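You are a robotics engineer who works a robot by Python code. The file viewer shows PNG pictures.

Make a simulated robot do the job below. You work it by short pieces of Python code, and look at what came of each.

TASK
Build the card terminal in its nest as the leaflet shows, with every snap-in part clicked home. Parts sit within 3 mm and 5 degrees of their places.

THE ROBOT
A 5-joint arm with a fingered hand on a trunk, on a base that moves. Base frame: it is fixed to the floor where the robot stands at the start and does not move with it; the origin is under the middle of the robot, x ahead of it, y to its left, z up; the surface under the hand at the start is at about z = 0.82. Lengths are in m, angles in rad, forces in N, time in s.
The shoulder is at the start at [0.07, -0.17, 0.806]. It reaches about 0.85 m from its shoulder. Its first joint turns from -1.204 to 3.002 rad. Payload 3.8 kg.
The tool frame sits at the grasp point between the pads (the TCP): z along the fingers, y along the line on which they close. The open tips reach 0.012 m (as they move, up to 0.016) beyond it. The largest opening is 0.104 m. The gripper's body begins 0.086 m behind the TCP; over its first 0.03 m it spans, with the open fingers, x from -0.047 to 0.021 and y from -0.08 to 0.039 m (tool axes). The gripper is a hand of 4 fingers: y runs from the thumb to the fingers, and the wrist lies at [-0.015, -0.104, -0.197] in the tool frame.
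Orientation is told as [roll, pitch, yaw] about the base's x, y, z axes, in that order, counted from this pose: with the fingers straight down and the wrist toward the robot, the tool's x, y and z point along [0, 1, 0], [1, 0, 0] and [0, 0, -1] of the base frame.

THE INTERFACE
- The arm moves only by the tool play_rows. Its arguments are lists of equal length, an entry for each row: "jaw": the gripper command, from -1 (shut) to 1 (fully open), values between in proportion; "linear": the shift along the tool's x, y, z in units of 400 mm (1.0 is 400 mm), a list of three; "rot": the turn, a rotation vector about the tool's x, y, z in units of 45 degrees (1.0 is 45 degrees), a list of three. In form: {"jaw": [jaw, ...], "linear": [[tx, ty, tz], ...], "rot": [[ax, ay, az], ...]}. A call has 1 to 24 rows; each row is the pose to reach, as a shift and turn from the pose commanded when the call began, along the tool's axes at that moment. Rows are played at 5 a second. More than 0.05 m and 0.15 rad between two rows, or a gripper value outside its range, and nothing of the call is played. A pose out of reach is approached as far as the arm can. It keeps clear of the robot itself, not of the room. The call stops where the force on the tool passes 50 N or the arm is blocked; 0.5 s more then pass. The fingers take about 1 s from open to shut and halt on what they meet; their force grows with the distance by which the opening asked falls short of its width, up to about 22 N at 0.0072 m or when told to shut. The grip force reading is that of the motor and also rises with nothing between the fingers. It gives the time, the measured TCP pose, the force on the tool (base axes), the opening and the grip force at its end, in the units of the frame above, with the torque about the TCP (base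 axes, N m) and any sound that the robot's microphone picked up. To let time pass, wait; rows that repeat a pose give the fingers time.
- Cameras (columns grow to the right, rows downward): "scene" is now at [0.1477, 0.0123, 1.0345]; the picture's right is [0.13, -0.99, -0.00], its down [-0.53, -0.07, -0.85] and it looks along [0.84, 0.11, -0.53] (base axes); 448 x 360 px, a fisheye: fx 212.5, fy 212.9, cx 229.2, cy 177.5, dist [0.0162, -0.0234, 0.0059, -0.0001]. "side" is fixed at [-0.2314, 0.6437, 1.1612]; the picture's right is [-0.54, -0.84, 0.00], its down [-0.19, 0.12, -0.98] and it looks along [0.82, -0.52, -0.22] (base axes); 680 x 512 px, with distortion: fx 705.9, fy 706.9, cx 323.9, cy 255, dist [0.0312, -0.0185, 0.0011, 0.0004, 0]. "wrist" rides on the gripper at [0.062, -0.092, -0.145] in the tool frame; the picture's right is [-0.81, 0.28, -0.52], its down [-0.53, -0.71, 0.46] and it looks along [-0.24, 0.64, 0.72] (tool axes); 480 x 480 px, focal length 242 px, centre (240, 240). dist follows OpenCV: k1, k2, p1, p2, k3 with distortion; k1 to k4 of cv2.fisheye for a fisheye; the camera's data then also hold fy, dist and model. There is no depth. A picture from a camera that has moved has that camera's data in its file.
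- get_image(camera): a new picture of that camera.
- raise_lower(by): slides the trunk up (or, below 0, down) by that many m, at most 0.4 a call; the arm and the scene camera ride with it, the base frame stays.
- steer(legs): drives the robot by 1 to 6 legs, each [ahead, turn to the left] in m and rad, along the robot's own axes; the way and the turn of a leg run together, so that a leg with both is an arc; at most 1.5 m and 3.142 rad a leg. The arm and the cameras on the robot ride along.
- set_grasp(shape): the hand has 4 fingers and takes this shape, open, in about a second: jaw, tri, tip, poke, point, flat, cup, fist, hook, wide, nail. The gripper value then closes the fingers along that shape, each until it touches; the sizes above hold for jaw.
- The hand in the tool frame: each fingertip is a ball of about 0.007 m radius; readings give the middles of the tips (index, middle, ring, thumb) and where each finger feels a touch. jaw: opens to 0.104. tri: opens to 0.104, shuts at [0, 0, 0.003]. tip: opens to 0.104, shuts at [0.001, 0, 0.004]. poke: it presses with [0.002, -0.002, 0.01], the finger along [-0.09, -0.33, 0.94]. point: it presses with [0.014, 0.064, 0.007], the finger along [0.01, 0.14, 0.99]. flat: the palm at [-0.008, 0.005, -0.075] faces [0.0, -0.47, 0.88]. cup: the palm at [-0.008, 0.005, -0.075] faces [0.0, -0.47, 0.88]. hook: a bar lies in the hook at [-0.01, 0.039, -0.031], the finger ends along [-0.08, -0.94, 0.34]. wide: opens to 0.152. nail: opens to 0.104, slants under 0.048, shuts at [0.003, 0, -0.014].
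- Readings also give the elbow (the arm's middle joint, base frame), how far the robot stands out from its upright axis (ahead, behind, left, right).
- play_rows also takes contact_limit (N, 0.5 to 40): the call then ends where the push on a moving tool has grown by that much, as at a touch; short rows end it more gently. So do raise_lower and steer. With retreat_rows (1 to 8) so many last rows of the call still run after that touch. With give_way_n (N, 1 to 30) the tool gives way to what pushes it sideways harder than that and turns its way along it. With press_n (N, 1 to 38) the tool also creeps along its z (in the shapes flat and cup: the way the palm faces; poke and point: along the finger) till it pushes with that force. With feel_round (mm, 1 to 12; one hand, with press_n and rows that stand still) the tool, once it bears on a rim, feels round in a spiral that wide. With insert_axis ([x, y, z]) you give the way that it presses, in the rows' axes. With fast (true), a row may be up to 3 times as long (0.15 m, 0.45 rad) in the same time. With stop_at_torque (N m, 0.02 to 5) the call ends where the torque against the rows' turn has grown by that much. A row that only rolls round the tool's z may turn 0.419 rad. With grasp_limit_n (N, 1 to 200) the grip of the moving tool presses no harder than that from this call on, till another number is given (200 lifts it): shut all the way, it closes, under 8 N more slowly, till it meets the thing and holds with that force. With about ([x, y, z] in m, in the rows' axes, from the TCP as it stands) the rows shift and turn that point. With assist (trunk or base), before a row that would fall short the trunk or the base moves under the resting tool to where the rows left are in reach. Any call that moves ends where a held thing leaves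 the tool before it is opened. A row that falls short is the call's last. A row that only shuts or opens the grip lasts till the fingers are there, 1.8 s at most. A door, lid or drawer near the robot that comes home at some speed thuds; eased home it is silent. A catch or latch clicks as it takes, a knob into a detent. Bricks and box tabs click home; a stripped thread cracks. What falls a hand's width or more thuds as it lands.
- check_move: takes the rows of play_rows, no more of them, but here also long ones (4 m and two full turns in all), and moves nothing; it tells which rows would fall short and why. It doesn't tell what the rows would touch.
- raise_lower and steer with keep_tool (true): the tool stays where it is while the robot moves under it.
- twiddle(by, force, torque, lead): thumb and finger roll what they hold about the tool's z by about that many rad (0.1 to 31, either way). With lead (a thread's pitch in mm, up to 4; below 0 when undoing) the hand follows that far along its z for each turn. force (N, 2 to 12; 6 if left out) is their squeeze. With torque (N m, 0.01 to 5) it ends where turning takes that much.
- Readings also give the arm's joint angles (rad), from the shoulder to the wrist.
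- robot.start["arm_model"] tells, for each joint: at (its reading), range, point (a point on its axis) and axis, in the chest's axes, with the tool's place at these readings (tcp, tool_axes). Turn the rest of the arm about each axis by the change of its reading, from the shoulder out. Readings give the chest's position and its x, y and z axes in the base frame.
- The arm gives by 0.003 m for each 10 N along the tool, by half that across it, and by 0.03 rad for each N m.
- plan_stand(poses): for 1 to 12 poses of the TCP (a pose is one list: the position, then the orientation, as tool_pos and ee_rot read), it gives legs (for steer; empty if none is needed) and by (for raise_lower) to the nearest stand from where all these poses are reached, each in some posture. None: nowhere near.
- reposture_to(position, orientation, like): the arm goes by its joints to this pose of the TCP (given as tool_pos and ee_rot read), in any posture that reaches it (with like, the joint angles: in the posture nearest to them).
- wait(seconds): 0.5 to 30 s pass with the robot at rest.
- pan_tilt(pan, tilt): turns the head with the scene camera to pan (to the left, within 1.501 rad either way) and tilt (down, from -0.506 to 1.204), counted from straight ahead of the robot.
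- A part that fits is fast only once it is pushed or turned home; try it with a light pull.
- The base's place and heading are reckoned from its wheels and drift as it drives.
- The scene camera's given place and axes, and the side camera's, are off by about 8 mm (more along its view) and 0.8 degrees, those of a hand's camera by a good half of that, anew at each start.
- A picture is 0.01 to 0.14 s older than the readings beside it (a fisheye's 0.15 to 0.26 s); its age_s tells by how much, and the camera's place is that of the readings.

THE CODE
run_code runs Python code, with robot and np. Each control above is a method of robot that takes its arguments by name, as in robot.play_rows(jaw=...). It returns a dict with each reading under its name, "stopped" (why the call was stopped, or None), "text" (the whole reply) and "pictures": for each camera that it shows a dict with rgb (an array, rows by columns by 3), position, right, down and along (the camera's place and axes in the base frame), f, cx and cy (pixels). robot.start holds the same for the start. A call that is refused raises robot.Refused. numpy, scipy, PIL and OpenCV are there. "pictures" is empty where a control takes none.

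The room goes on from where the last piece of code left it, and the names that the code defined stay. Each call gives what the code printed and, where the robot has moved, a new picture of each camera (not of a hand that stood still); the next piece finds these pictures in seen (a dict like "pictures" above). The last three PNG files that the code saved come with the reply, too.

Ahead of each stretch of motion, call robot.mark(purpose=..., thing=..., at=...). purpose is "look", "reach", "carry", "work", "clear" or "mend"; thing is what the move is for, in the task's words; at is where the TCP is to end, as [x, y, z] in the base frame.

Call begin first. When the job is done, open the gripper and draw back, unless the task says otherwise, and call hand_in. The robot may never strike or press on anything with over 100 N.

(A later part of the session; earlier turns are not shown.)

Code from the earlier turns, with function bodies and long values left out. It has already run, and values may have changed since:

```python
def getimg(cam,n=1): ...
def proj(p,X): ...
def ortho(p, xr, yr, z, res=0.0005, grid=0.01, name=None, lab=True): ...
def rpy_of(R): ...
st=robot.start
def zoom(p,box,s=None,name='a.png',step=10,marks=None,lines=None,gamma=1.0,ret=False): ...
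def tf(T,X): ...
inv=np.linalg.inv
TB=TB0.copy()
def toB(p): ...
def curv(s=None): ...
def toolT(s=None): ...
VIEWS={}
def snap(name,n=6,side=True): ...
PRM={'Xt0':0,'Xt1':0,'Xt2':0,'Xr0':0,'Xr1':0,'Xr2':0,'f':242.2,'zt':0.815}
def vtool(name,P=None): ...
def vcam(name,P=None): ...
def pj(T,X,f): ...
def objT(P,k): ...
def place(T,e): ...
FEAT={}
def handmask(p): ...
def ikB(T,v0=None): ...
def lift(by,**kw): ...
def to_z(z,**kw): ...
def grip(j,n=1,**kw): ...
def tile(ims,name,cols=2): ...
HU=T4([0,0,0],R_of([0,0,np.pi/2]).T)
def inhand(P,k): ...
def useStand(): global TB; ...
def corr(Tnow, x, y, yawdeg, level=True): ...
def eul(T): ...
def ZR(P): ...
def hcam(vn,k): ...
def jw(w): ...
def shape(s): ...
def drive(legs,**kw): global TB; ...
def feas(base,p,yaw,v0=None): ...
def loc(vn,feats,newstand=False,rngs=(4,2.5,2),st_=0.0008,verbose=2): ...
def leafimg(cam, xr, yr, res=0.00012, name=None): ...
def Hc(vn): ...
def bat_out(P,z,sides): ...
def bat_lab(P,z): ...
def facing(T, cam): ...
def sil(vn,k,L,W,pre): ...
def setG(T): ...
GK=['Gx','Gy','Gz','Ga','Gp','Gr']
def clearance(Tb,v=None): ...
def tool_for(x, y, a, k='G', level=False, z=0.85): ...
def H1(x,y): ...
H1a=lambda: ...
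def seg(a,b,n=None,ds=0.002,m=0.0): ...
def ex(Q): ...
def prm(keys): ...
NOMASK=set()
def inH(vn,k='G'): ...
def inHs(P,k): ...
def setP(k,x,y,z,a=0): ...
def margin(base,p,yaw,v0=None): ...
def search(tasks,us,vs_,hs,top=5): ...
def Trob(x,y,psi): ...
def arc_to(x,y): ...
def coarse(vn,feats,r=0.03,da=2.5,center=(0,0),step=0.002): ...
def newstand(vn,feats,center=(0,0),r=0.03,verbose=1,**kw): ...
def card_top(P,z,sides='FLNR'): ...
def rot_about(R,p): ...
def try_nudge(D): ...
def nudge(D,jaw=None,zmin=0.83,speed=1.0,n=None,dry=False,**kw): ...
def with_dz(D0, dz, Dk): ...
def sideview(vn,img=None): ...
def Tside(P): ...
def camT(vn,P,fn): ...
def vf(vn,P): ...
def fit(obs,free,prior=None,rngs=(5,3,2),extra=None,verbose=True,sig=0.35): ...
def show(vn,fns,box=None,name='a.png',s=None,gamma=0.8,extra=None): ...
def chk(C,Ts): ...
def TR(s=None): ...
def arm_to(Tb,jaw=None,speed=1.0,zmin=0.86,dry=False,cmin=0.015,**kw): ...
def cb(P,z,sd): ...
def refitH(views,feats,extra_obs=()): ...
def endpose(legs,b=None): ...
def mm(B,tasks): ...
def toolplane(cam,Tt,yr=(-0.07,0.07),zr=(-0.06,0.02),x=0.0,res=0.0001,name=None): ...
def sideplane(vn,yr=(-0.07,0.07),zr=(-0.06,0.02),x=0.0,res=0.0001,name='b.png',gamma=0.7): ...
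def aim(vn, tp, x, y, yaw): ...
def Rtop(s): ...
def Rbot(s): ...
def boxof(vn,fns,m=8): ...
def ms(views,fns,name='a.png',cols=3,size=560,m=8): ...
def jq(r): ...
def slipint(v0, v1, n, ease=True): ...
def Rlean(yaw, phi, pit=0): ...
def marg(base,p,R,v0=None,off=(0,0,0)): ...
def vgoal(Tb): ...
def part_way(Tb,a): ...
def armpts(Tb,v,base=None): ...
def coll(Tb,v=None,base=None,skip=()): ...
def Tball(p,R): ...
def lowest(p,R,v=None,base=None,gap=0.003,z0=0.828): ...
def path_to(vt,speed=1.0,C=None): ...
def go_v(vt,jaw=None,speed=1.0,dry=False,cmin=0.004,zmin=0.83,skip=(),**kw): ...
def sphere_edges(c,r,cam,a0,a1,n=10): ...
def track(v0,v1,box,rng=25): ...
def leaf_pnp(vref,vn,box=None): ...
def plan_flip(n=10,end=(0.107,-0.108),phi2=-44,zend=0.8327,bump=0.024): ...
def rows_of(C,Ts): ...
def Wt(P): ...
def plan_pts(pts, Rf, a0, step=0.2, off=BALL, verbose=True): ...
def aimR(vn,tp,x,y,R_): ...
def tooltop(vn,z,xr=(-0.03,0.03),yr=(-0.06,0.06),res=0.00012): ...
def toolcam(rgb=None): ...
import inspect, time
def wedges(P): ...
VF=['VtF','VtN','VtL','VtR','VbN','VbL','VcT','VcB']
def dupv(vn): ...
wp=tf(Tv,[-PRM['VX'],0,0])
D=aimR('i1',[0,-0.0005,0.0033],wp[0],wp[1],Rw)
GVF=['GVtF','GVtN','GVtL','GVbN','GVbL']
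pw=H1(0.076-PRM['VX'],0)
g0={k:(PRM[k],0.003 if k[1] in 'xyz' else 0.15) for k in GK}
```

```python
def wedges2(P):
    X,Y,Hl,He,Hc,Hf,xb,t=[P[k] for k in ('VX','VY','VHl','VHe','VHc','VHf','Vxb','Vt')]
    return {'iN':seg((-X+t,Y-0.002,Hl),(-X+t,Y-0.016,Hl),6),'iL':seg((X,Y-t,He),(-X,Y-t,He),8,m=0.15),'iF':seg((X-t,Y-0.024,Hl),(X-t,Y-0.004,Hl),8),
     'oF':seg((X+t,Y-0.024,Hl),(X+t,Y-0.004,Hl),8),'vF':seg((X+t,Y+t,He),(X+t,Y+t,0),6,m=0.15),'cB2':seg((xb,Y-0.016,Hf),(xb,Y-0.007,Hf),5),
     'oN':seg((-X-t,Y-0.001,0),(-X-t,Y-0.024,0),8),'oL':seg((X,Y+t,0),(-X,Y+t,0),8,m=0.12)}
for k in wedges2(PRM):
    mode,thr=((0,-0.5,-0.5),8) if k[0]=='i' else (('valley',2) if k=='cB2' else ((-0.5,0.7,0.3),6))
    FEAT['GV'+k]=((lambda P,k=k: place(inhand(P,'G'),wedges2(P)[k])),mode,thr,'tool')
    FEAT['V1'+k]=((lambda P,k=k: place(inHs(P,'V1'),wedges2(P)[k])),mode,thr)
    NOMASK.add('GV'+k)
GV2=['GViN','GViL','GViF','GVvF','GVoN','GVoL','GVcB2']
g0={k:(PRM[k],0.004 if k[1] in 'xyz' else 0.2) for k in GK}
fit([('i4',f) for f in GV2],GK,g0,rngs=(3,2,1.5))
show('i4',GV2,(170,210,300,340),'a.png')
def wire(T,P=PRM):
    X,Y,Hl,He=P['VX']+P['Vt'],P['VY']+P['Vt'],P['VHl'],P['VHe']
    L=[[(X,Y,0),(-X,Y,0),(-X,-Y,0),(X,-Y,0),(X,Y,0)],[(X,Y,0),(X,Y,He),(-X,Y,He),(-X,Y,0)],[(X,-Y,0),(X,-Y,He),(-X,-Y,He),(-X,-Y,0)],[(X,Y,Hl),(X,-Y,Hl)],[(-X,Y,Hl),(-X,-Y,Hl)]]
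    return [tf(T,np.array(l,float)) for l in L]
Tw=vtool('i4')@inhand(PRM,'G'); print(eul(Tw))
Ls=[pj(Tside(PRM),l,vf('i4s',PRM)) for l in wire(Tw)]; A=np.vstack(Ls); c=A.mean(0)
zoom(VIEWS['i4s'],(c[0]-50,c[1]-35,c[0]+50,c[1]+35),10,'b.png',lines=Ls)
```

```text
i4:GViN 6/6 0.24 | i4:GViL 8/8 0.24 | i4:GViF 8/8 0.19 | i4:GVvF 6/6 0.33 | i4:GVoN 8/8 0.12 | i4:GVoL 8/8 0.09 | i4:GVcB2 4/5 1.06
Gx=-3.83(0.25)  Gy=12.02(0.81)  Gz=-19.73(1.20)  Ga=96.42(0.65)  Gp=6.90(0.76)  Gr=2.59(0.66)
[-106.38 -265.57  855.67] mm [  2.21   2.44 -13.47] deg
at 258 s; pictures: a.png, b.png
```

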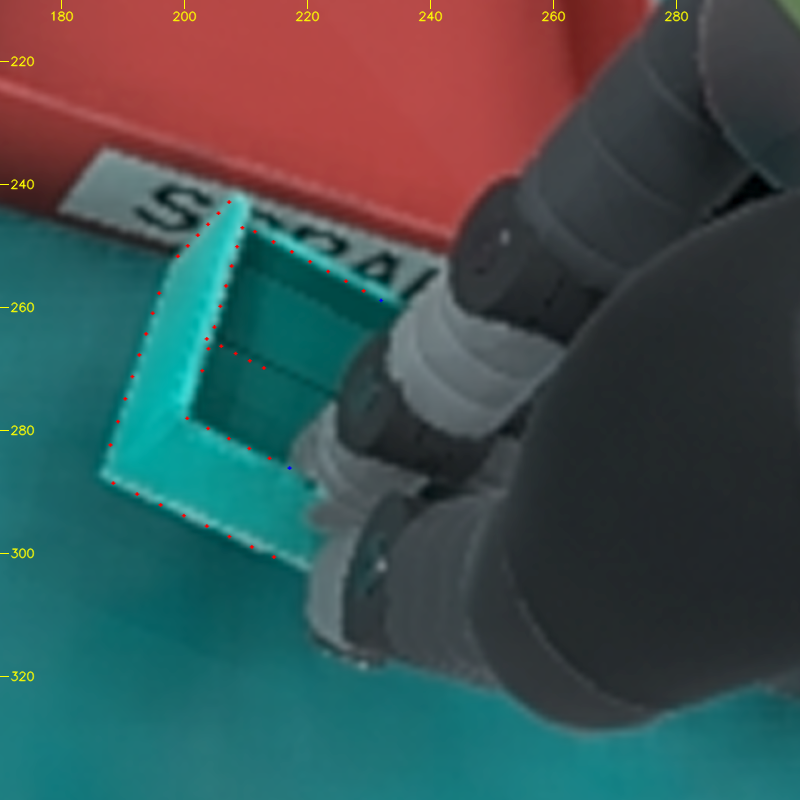

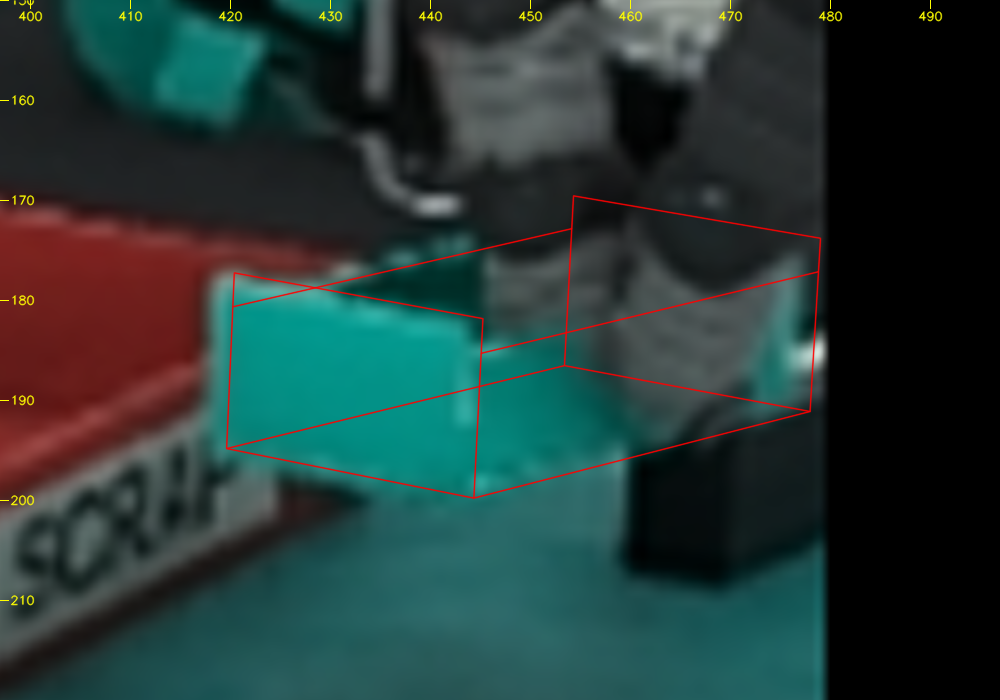

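```python
pk=H1(0.076,0)
Tg=tool_for(pk[0],pk[1],H1a(),level=True,z=0.8325); print(eul(Tg), np.degrees(rpy_of(Tg[:3,:3])))
vt=ikB(inv(TB)@Tg,np.array([-0.9,1.66,1.9,-0.54,1.9,1.26])); print(vt.round(3),coll(Tg,vt,skip=('housing','nest')))
v=vt.copy(); v[5]=curv()[5]
C,Ts,Vs=path_to(v,0.7)
for T_,v_ in list(zip(Ts,Vs))[::2]: print(eul(TB@T_@inhand(PRM,'G')),coll(TB@T_,v_,skip=('well',)))
```

```text
[ 61.32  -2.12 850.69] mm [172.86   1.81  83.18] deg [-1.8208 -7.1393 -6.5902]
[-0.898  1.688  1.969 -0.725  2.003  1.252] (0.0322, 'mat', 10)
[ -93.33 -266.39  865.51] mm [  1.83   1.94 -13.3 ] deg (0.0422, 'tray', 0)
[ -59.82 -265.89  890.31] mm [  1.24   0.98 -12.8 ] deg (0.0653, 'tray', 0)
[ -20.15 -256.87  920.95] mm [  0.62  -0.07 -11.94] deg (0.0936, 'tray', 10)
[  19.76 -235.73  953.62] mm [  0.08  -1.01 -10.66] deg (0.1256, 'tray', 10)
[  54.03 -202.02  984.48] mm [-0.3  -1.66 -9.01] deg (0.156, 'tray', 10)
[  78.11 -158.69 1010.62] mm [-0.51 -1.91 -7.11] deg (0.18, 'leaflet', 0)
[  90.01 -111.19 1030.78] mm [-0.52 -1.75 -5.12] deg (0.1797, 'leaflet', 0)
[  90.87  -65.72 1045.24] mm [-0.4  -1.26 -3.23] deg (0.1859, 'leaflet', 0)
[  84.47  -27.61 1055.07] mm [-0.2  -0.61 -1.62] deg (0.1959, 'leaflet', 0)
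[  75.98   -0.59 1061.27] mm [ 0.    0.   -0.44] deg (0.2059, 'leaflet', 0)
at 258 s; pictures: scene, wrist, side
```

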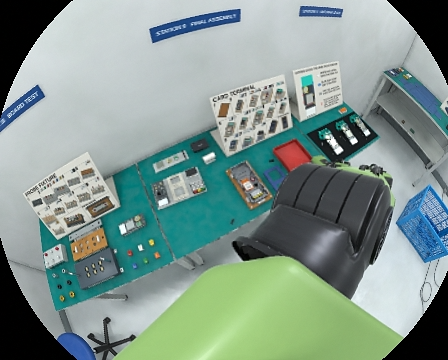

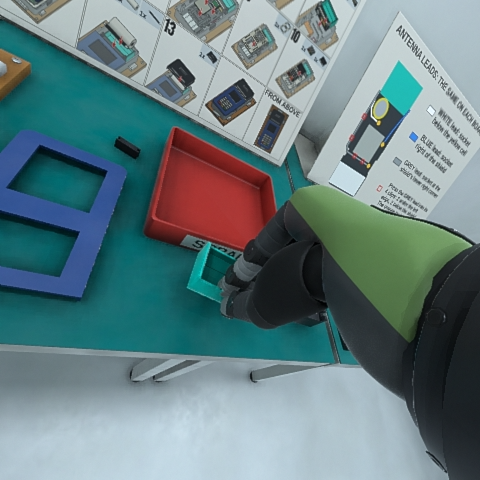

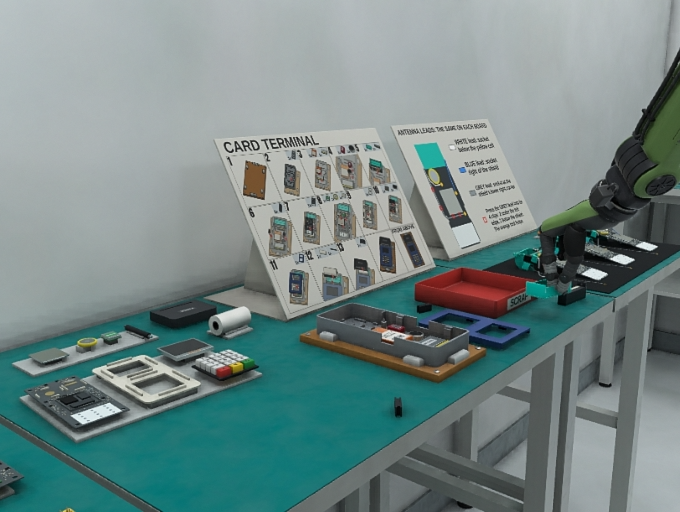

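```python
go_v(vt,speed=0.7,skip=('well',))
zb=(TB@toolT(st)@inhand(PRM,'G'))[2,3]; print(zb)
if st['grip_force']>2: lift(0.864-zb)
snap('i5'); sideview('i5')
HL_=['rim1i','C1top','B1lab']
loc('i5',HL_,st_=0.002,rngs=(5,3,2))
g0={k:(PRM[k],0.003 if k[1] in 'xyz' else 0.1) for k in GK}
fit([('i5',f) for f in GV2[:-1]],GK,g0,rngs=(3,2,1.5))
Tw=inH('i5')
show('i5',GV2+HL_+['pW','pH'],(60,170,330,440),'a.png')
```

```text
rows 19 z min 0.8837 max 1.0791 end 1.0791 (0.0422, 'tray', 0) every row is in reach
t 262.4 stop None | tcp [  60.1   -3.4 1080.9] rpy [-1.6  -6.99 -6.63] | F [0.2, -0.7, 0.1] M [0.0, 0.02, -0.06] | w 0.0002 gf 3.8 | base [-469.5  316.4] 18.59 chest 1.4839
   >> touch: [[0.0072, -0.0013, 0.0027], [-0.0069, -0.0001, 0.0064], -, [0.0012, -0.0028, 0.0043]]
   >> joints allow a turn about the tool's z of: [0.175, 0.0]
1.0630657090748392
t 265.2 stop None | tcp [ 61.8  -3.7 881.7] rpy [-1.6  -7.05 -6.46] | F [0.8, -0.5, 0.1] M [-0.01, -0.02, -0.03] | w 0.0002 gf 3.7 | base [-469.5  316.4] 18.59 chest 1.2843
   >> touch: [[0.0079, -0.0012, 0.0024], [-0.0073, -0.0002, 0.006], -, [0.0004, -0.0032, 0.0042]]
i5:rim1i 29/78 0.32 | i5:C1top 0/56 0.00 | i5:B1lab 40/40 0.59
i5.t0=0.31(0.10)  i5.t1=-1.21(0.16)  i5.t2=0.58(0.40)  i5.r0=0.02(0.08)  i5.r1=0.00(0.08)  i5.r2=-0.06(0.07)
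i5:GViN 6/6 0.07 | i5:GViL 8/8 0.31 | i5:GViF 8/8 0.16 | i5:GVvF 6/6 0.25 | i5:GVoN 8/8 0.11 | i5:GVoL 8/8 0.15
Gx=-2.53(0.25)  Gy=12.26(0.79)  Gz=-19.43(1.16)  Ga=92.05(0.62)  Gp=8.11(0.73)  Gr=1.39(0.66)
part in housing frame [76.87 -3.97 34.96] mm [-0.43  1.13 -4.28] deg
at 265 s; pictures: scene, wrist, side, a.png
```

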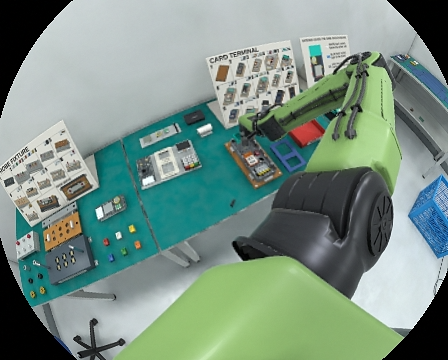

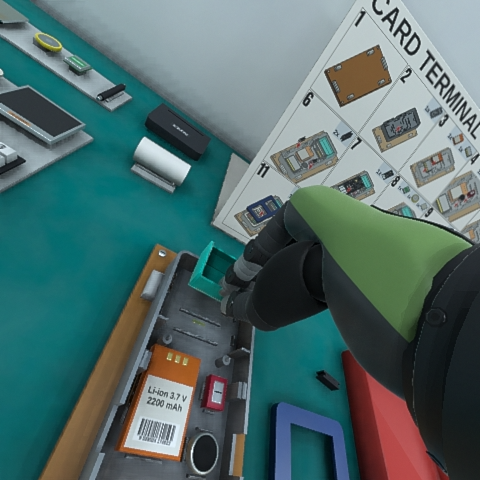

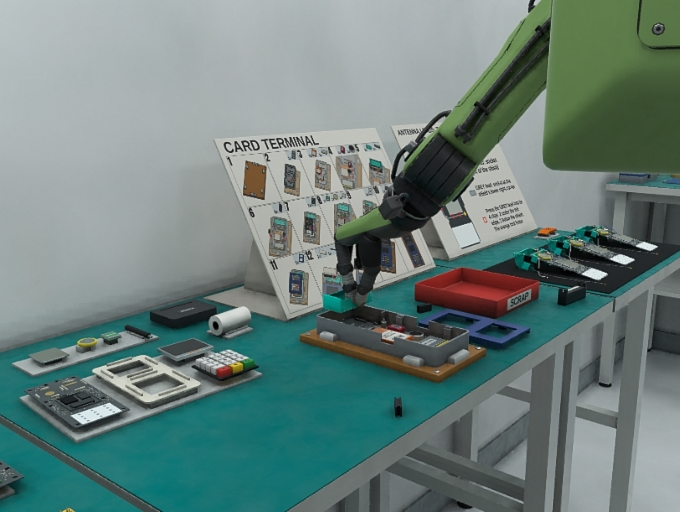

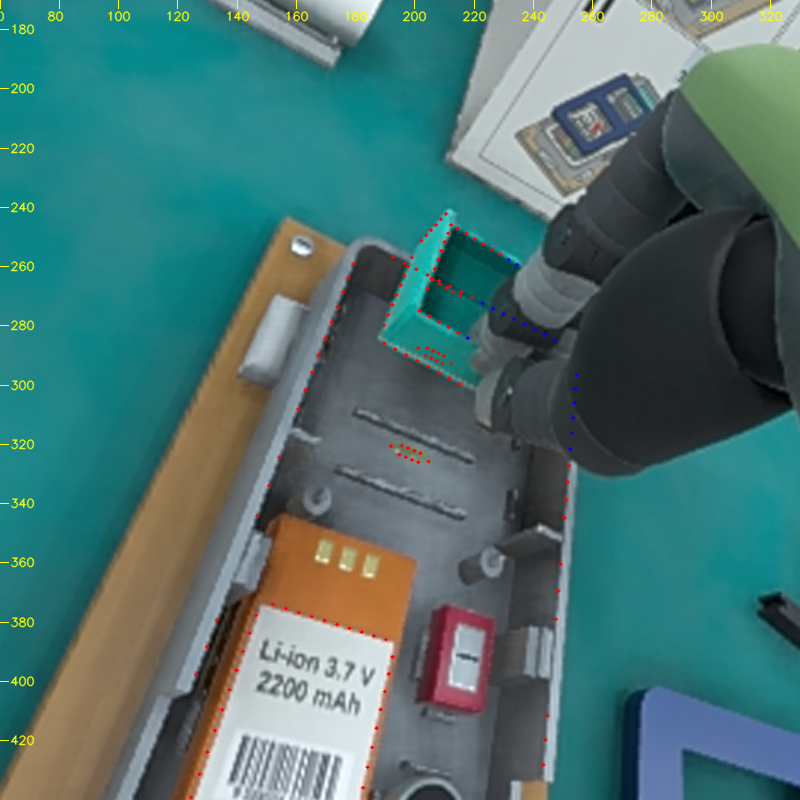

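```python
print(st['fingertips'])
a=ortho(Hc('i5'),(0.025,0.10),(-0.05,0.05),PRM['Nz']+0.006,0.00012,0.005)
cand=[v for v in ['c22','g7','g6','e11','c19','h9','b8','b10'] if v in VIEWS]
ims=[a]+[ortho(Hc(v),(0.025,0.10),(-0.05,0.05),PRM['Nz']+0.006,0.00012,0.005) for v in cand[:3]]
tile(ims,'a.png',2); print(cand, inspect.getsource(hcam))
```

```text
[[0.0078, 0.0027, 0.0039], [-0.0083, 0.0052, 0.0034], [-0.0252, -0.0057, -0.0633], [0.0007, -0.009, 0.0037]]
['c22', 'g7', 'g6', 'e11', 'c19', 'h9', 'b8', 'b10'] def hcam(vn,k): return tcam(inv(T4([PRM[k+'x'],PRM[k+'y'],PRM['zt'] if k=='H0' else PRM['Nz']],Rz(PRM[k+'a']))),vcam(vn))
at 265 s; pictures: a.png
```

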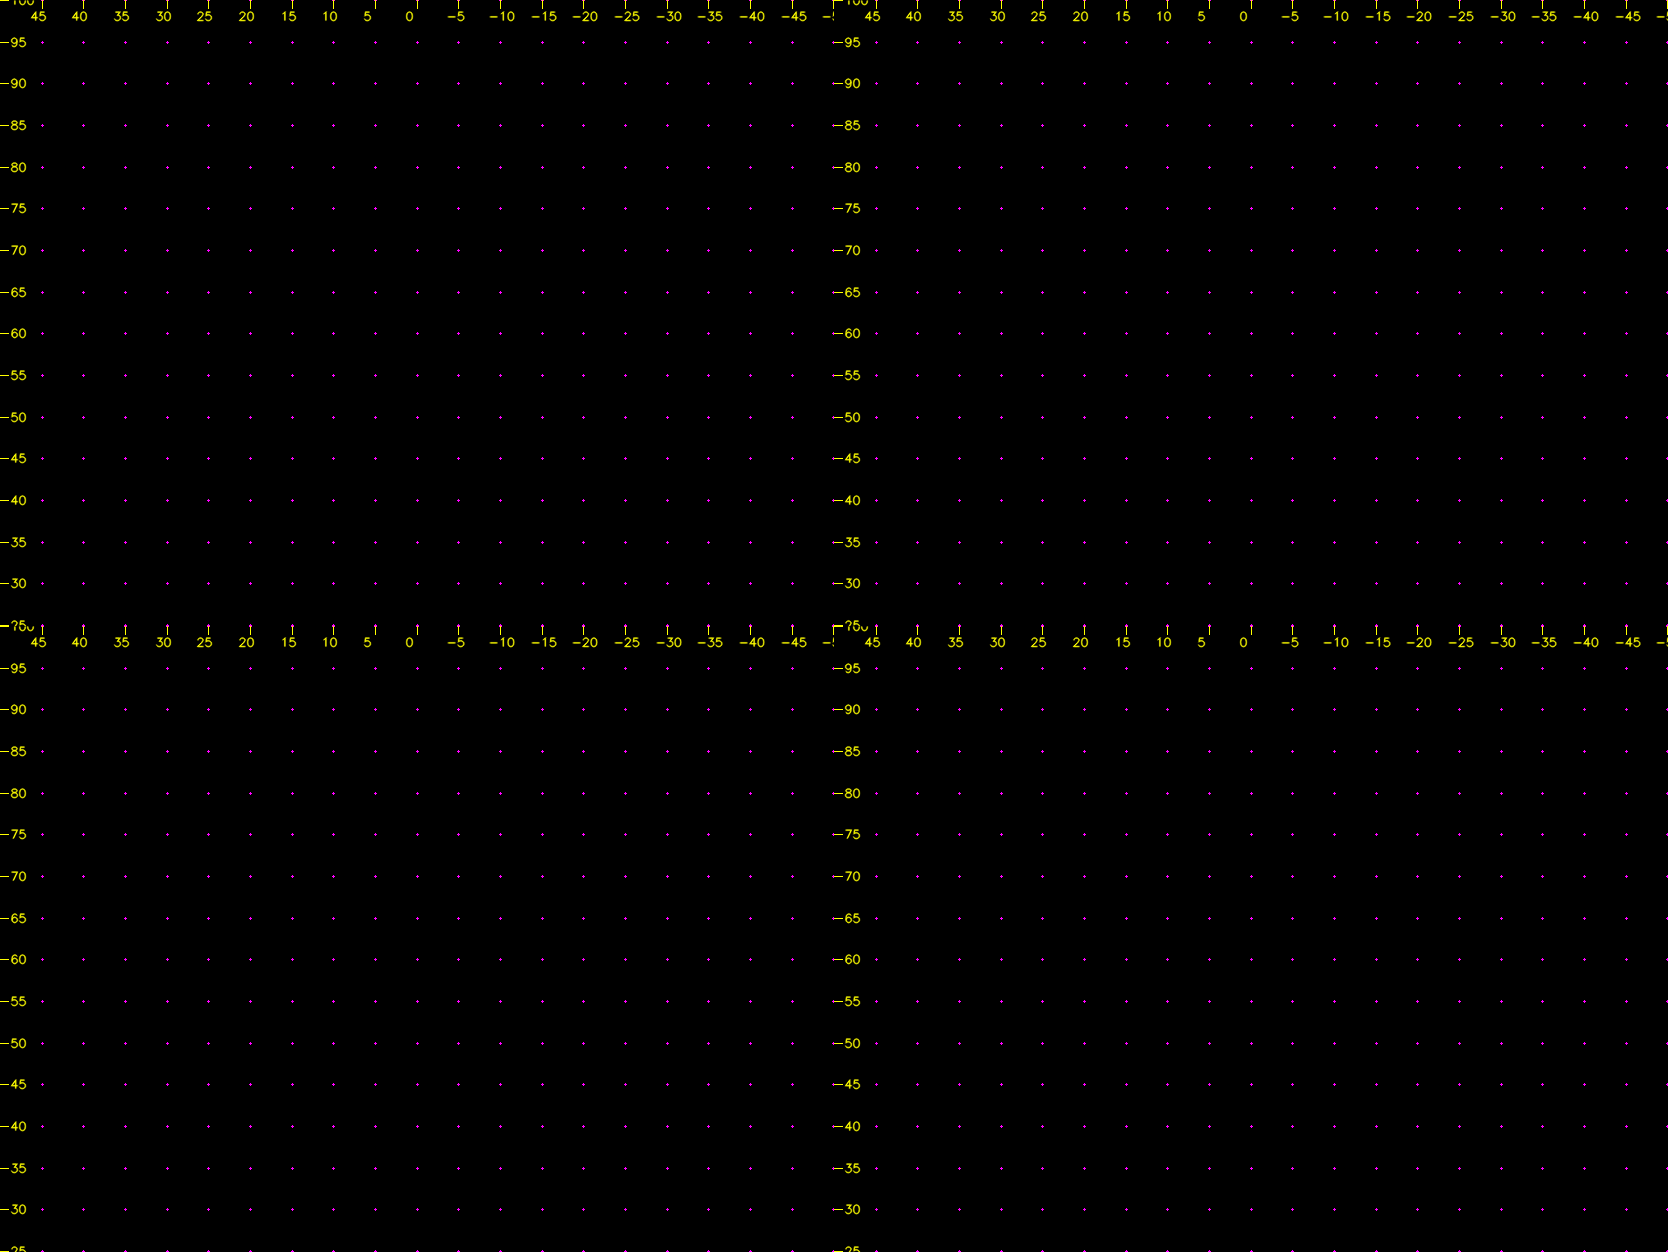

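```python
ims=[ortho(Hc(v),(0.025,0.10),(-0.05,0.05),0.006,0.00012,0.005) for v in ['i5','c22','h9','b8']]
tile(ims,'a.png',2)
```

```text
at 265 s; pictures: a.png
```

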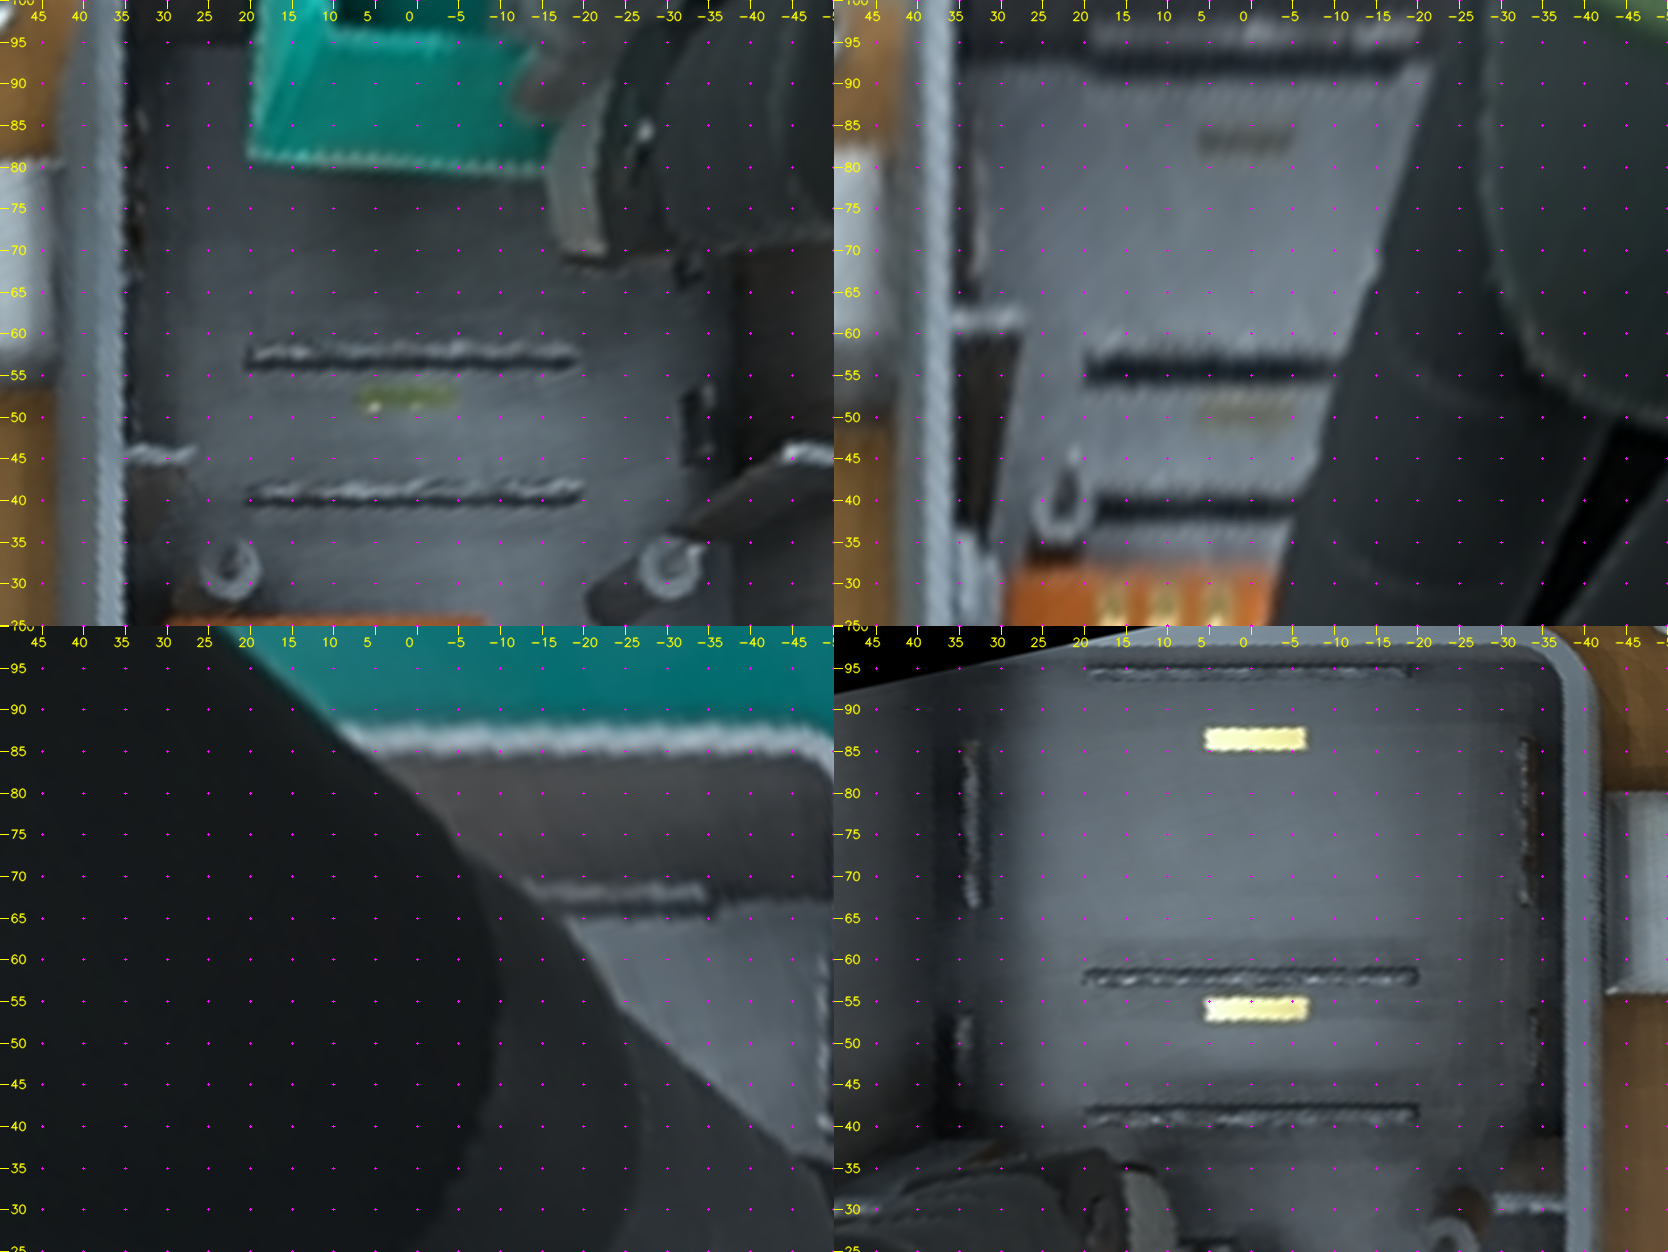

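```python
pk=H1(0.0759,0)
D=corr(Tw,pk[0],pk[1],H1a(),level=False); print(nudge(D,dry=True))
D2=corr(Tw,pk[0],pk[1],H1a(),level=True); print(nudge(D2,dry=True))
```

```text
nudge mm [-0.94  2.72 -3.45] chest off -0.3
-0.003448259064575021
nudge mm [-1.27  2.6  -4.64] chest off -0.3
-0.0046366901427497
at 265 s; pictures: scene, wrist, side
```

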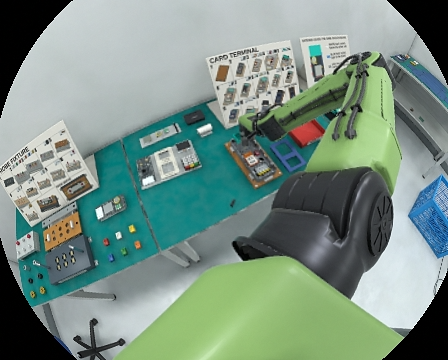

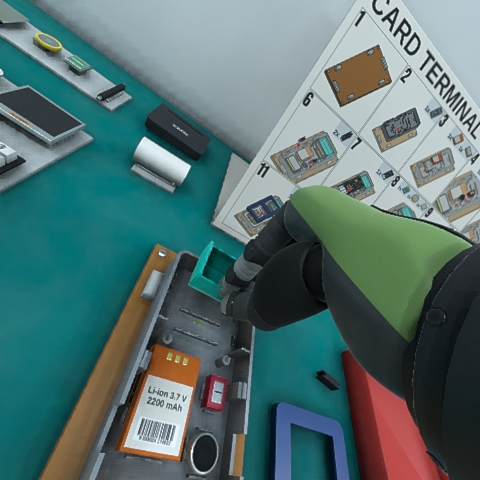

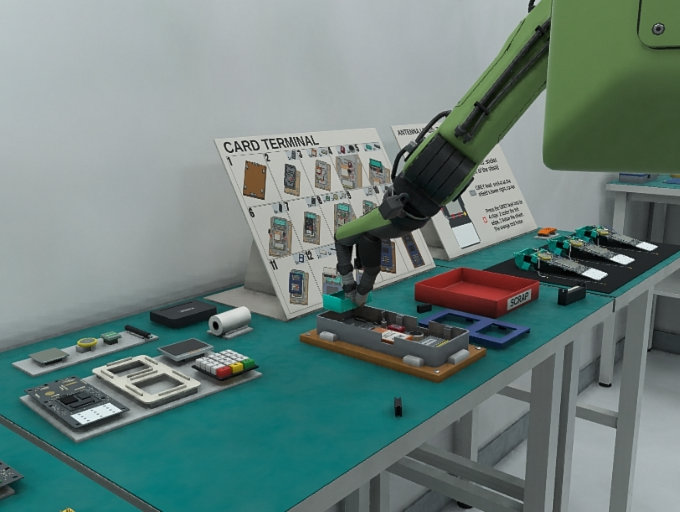

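```python
nudge(D2,n=2)
zb=(TB@toolT(st)@inhand(PRM,'G'))[2,3]-PRM['Nz']+0.0006; print(zb)
lift(0.010-zb,contact_limit=3)
snap('i6'); sideview('i6')
loc('i6',HL_,st_=0.002,rngs=(4,2.5,2))
g0={k:(PRM[k],0.002 if k[1] in 'xyz' else 0.1) for k in GK}
fit([('i6',f) for f in GV2[:-1]],GK,g0,rngs=(3,2,1.5))
Tw=inH('i6')
show('i6',GV2+HL_+['pH'],(150,210,300,360),'a.png'); print(st['fingertips'])
```

```text
nudge mm [-1.27  2.6  -4.64] chest off -0.3
t 266.0 stop None | tcp [ 59.4  -2.1 877.3] rpy [-1.32 -8.19 -2.39] | F [-0.1, 0.1, -0.4] M [0.04, 0.02, 0.03] | w 0.0002 gf 3.8 | base [-469.4  316.4] 18.57 chest 1.2843
   >> touch: [[0.0084, -0.0009, 0.0021], [-0.0072, -0.0007, 0.0058], -, [0.0004, -0.0035, 0.0035]]
   >> joints allow a turn about the tool's z of: [0.0, 0.0]
0.03127907772959444
t 268.0 stop None | tcp [ 60.7  -1.  856.2] rpy [-1.43 -8.19 -2.51] | F [1.1, -0.6, -0.1] M [0.01, 0.01, -0.02] | w 0.0002 gf 4.3 | base [-469.3  316.4] 18.58 chest 1.2616
   >> touch: [[0.008, -0.001, 0.0027], [-0.0065, -0.0005, 0.0064], -, [-0.0001, -0.0032, 0.0043]]
i6:rim1i 32/78 0.26 | i6:C1top 0/56 0.00 | i6:B1lab 40/40 0.73
i6.t0=-0.20(0.09)  i6.t1=-1.69(0.13)  i6.t2=-0.62(0.26)  i6.r0=0.01(0.08)  i6.r1=0.03(0.08)  i6.r2=-0.03(0.07)
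i6:GViN 5/6 0.17 | i6:GViL 8/8 0.19 | i6:GViF 8/8 0.16 | i6:GVvF 6/6 0.25 | i6:GVoN 8/8 0.16 | i6:GVoL 8/8 0.16
Gx=-2.11(0.25)  Gy=12.46(0.75)  Gz=-20.07(1.07)  Ga=90.69(0.61)  Gp=9.32(0.77)  Gr=1.42(0.63)
part in housing frame [75.8  -1.15  7.97] mm [-0.09  1.18 -1.66] deg
[[0.0081, 0.003, 0.0035], [-0.0083, 0.0052, 0.0034], [-0.0252, -0.0057, -0.0633], [0.0001, -0.0077, 0.0039]]
at 268 s; pictures: scene, wrist, side, a.png
```

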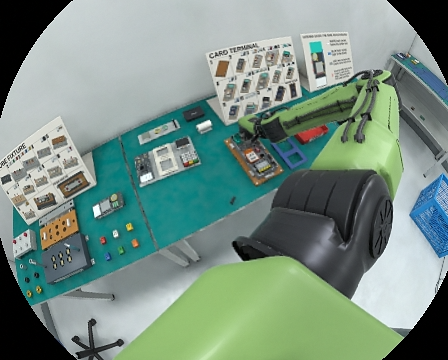

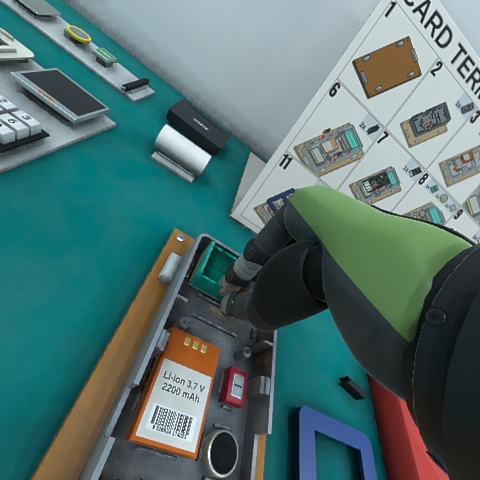

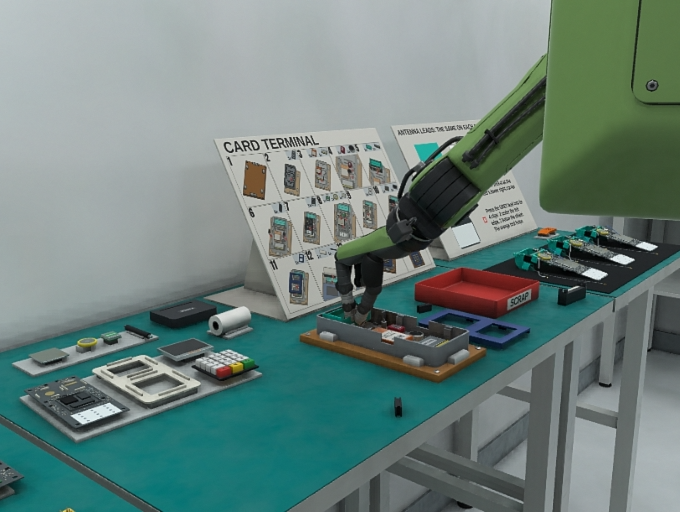

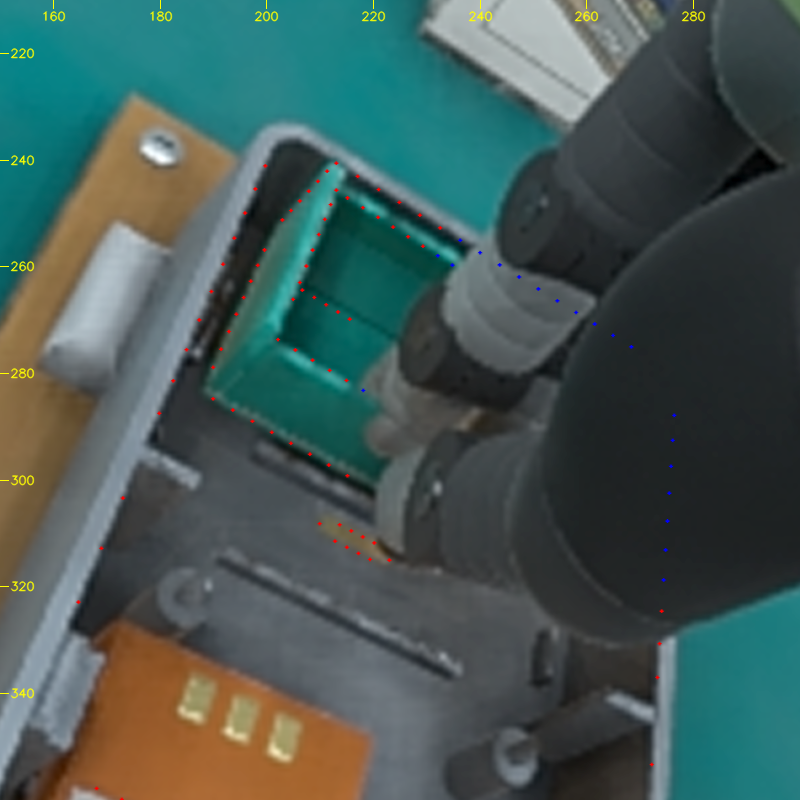

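```python
pk=H1(0.076,0)
D=corr(Tw,pk[0],pk[1],H1a(),level=False); dz=nudge(D,dry=True)
assert dz>-0.003
nudge(D,n=1)
lift(-0.008,contact_limit=2.5)
snap('i7'); sideview('i7')
loc('i7',HL_,st_=0.002,rngs=(4,2.5,2))
g0={k:(PRM[k],0.002 if k[1] in 'xyz' else 0.1) for k in GK}
fit([('i7',f) for f in GV2[:-1]],GK,g0,rngs=(3,2,1.5))
Tw=inH('i7')
show('i7',GV2+HL_+['pH'],(150,210,300,360),'a.png'); print(st['fingertips'])
```

```text
nudge mm [ 0.2   0.66 -1.99] chest off 1.4
nudge mm [ 0.2   0.66 -1.99] chest off 1.4
t 268.7 stop None | tcp [ 60.8  -0.3 855.4] rpy [-1.38 -8.02 -0.56] | F [0.1, 0.2, 0.1] M [-0.02, -0.01, -0.03] | w 0.0002 gf 3.4 | base [-469.3  316.4] 18.6 chest 1.2635
   >> touch: [[0.0087, -0.001, 0.0022], [-0.0079, 0.0, 0.0059], -, [-0.0005, -0.003, 0.0044]]
   >> joints allow a turn about the tool's z of: [0.0, 0.0]
t 269.8 stop the force on the tool changed by as much as was asked; the commanded pose is now the measured one | tcp [ 60.9   0.  850.2] rpy [-1.38 -8.14 -0.56] | F [0.8, 0.7, 0.3] M [0.01, 0.0, 0.02] | w 0.0002 gf 3.9 | base [-469.4  316.2] 18.62 chest 1.2576
   >> touch: [[0.0088, -0.0014, 0.0037], [-0.0058, 0.0004, 0.0073], -, [-0.0005, -0.0019, 0.0047]]
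   >> heard: snap
   >> stopped: the force on the tool changed by as much as was asked; the commanded pose is now the measured one
i7:rim1i 30/78 0.28 | i7:C1top 0/56 0.00 | i7:B1lab 40/40 0.74
i7.t0=0.48(0.09)  i7.t1=-1.65(0.13)  i7.t2=-0.24(0.29)  i7.r0=0.02(0.08)  i7.r1=0.01(0.08)  i7.r2=-0.07(0.07)
i7:GViN 5/6 0.09 | i7:GViL 8/8 0.13 | i7:GViF 7/8 0.12 | i7:GVvF 6/6 0.30 | i7:GVoN 8/8 0.59 | i7:GVoL 8/8 0.13
Gx=-2.34(0.27)  Gy=12.46(0.87)  Gz=-19.34(1.18)  Ga=90.67(0.64)  Gp=9.40(0.76)  Gr=3.42(0.63)
part in housing frame [76.45  0.69  3.05] mm [1.98 1.29 0.25] deg
[[0.0095, 0.0035, 0.0041], [-0.0083, 0.0055, 0.0043], [-0.0252, -0.0057, -0.0633], [0.0001, -0.0077, 0.0039]]
at 270 s; pictures: scene, wrist, side, a.png
```

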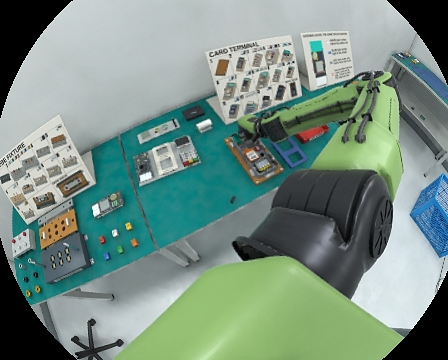

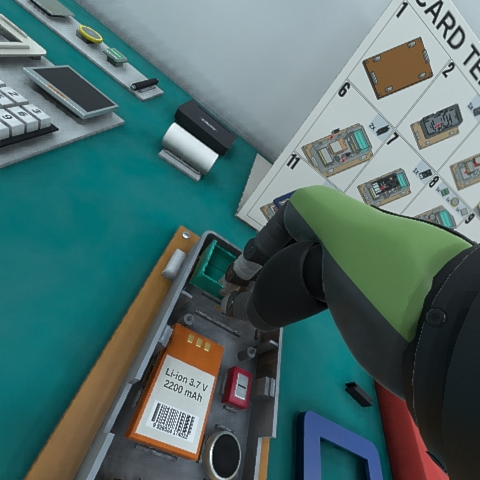

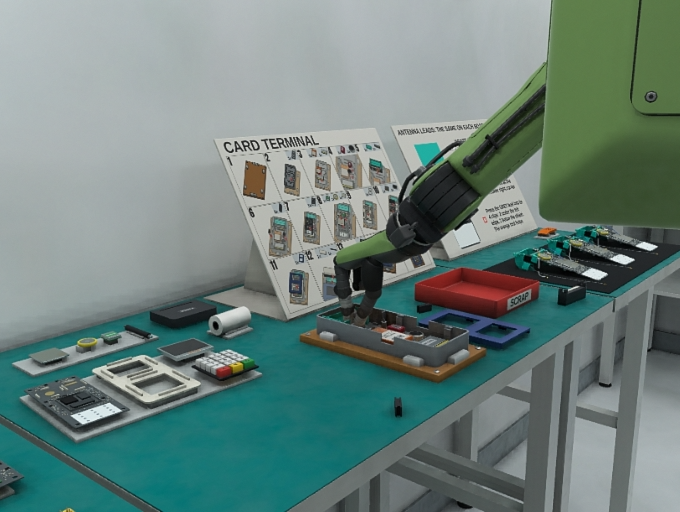

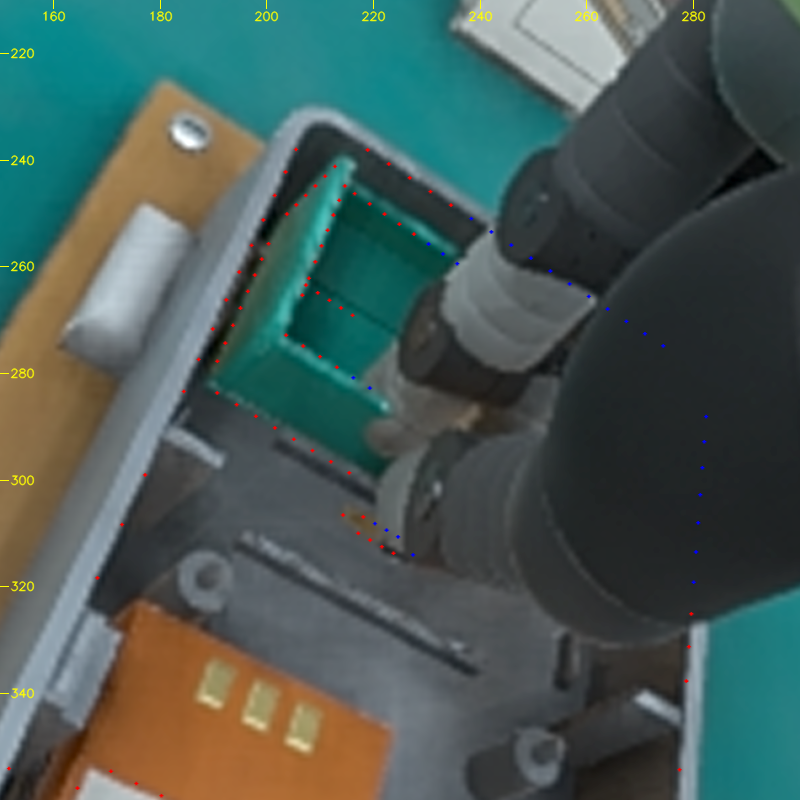

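```python
robot.mark(purpose='clear',thing='paper well',at=toB([0.061,0,0.90]).tolist())
grip(jw(0.009))
lift(0.045,contact_limit=4)
snap('i8'); sideview('i8')
loc('i8',HL_,st_=0.002,rngs=(4,2.5,2))
setP('V1',0.076,0,0.003,0)
V1F=['V1tF','V1tN','V1tL','V1tR']
fit([('i8',f) for f in V1F],['V1x','V1y','V1a'],rngs=(3,2,1.5))
show('i8',V1F+['V1bN','V1bL']+HL_,(130,220,300,380),'a.png')
```

```text
t 271.1 stop None | tcp [ 59.9  -1.5 850.2] rpy [-1.38 -8.14 -0.56] | F [0.1, 0.3, -0.5] M [-0.03, 0.02, -0.02] | w 0.0102 gf 0.0 | base [-469.5  315.9] 18.63 chest 1.2572
   >> mean force: [0.18, -0.08, 0.67]
   >> joints allow a turn about the tool's z of: [0.0, 0.0]
   tips [[0.0095, 0.01, 0.0039], [-0.0088, 0.0117, 0.0038], [-0.0248, -0.0076, -0.0559], [0.0001, -0.0132, 0.0029]]
t 274.4 stop None | tcp [ 60.4  -0.7 895.9] rpy [-1.38 -8.14 -0.56] | F [0.5, 0.0, -0.5] M [-0.04, 0.05, 0.02] | w 0.0099 gf 0.0 | base [-469.4  315.9] 18.64 chest 1.3038
i8:rim1i 37/78 0.18 | i8:C1top 0/56 0.00 | i8:B1lab 40/40 0.64
i8.t0=0.41(0.12)  i8.t1=-1.48(0.14)  i8.t2=-1.12(0.30)  i8.r0=-0.00(0.08)  i8.r1=0.03(0.08)  i8.r2=-0.05(0.07)
i8:V1tF 12/14 0.13 | i8:V1tN 14/14 0.09 | i8:V1tL 8/8 0.18 | i8:V1tR 0/8 0.00
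V1x=76.93(0.12)  V1y=-0.23(0.19)  V1a=-0.53(0.47)
at 274 s; pictures: scene, wrist, side, a.png
```

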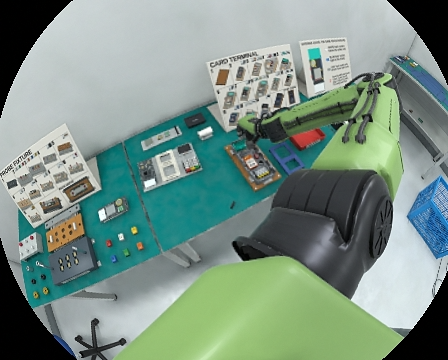

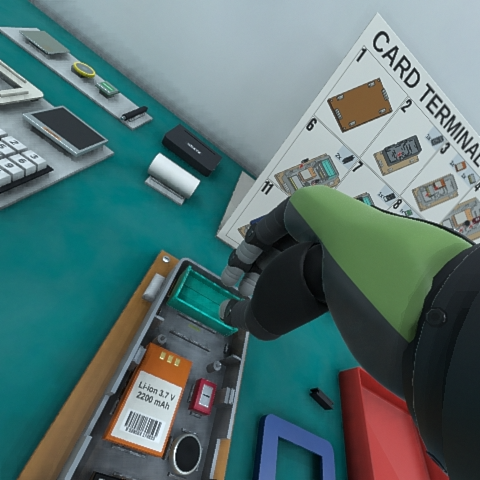

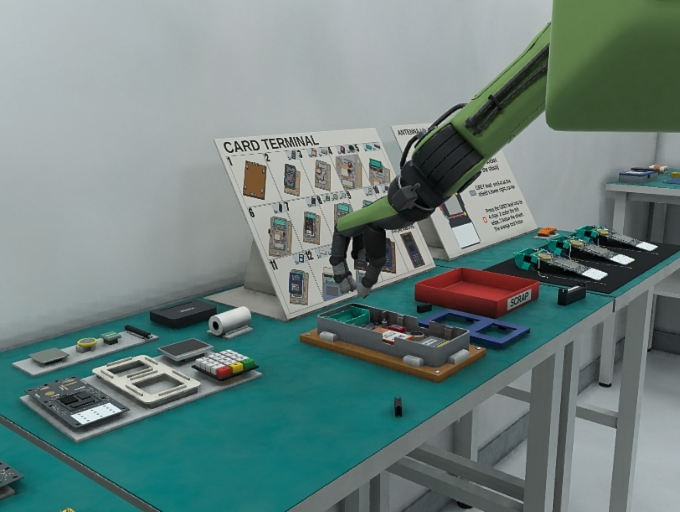

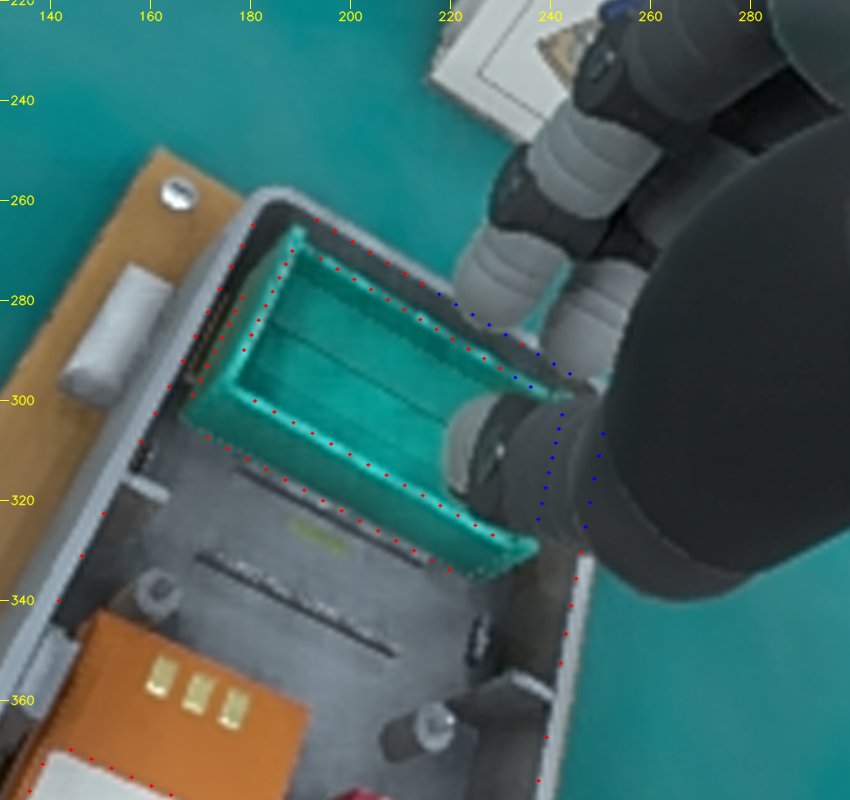

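```python
def views_of(X,n=8,masked=False):
    good=[]
    for vn,p in VIEWS.items():
        if 'side_of' in p or 'stand' not in p or vn.endswith('x'): continue
        try: c=vcam(vn)
        except Exception as e: continue
        d=np.array(X)-c['position']
        if d@c['along']<0.05: continue
        uv=proj(c,np.array(X))
        if (uv>8).all() and (uv<472).all() and (masked or handmask(p)[int(uv[1]),int(uv[0])]==0):
            good.append((round(float(d@c['along']),3),vn,uv.round(),(d*1000).round()))
    good.sort(key=lambda a:a[0]); return good[:n]
def gallery(X,r,n=6,name='a.png',cols=3,size=560,gamma=0.7,names=None):
    good=views_of(X,999); good=[g for g in good if names is None or g[1] in names][:n]; ims=[]
    for g in good:
        print(g); u,v=g[2]; h=int(r*242/g[0]*1.2)
        ims.append(zoom(VIEWS[g[1]],(u-h,v-h,u+h,v+h),size/(2*h),None,10,gamma=gamma,ret=True))
    tile(ims,name,cols)
gallery([-0.101,-0.368,0.833],0.05,gamma=0.55)
sv=getimg('side',6)
zoom(sv,(545,270,605,320),20,'b.png',gamma=0.55)
```

```text
(0.36, 'c1', array([342., 458.]), array([  29., -386., -329.]))
(0.712, 'w1', array([167., 439.]), array([-109., -296., -893.]))
at 274 s; pictures: a.png, b.png
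```

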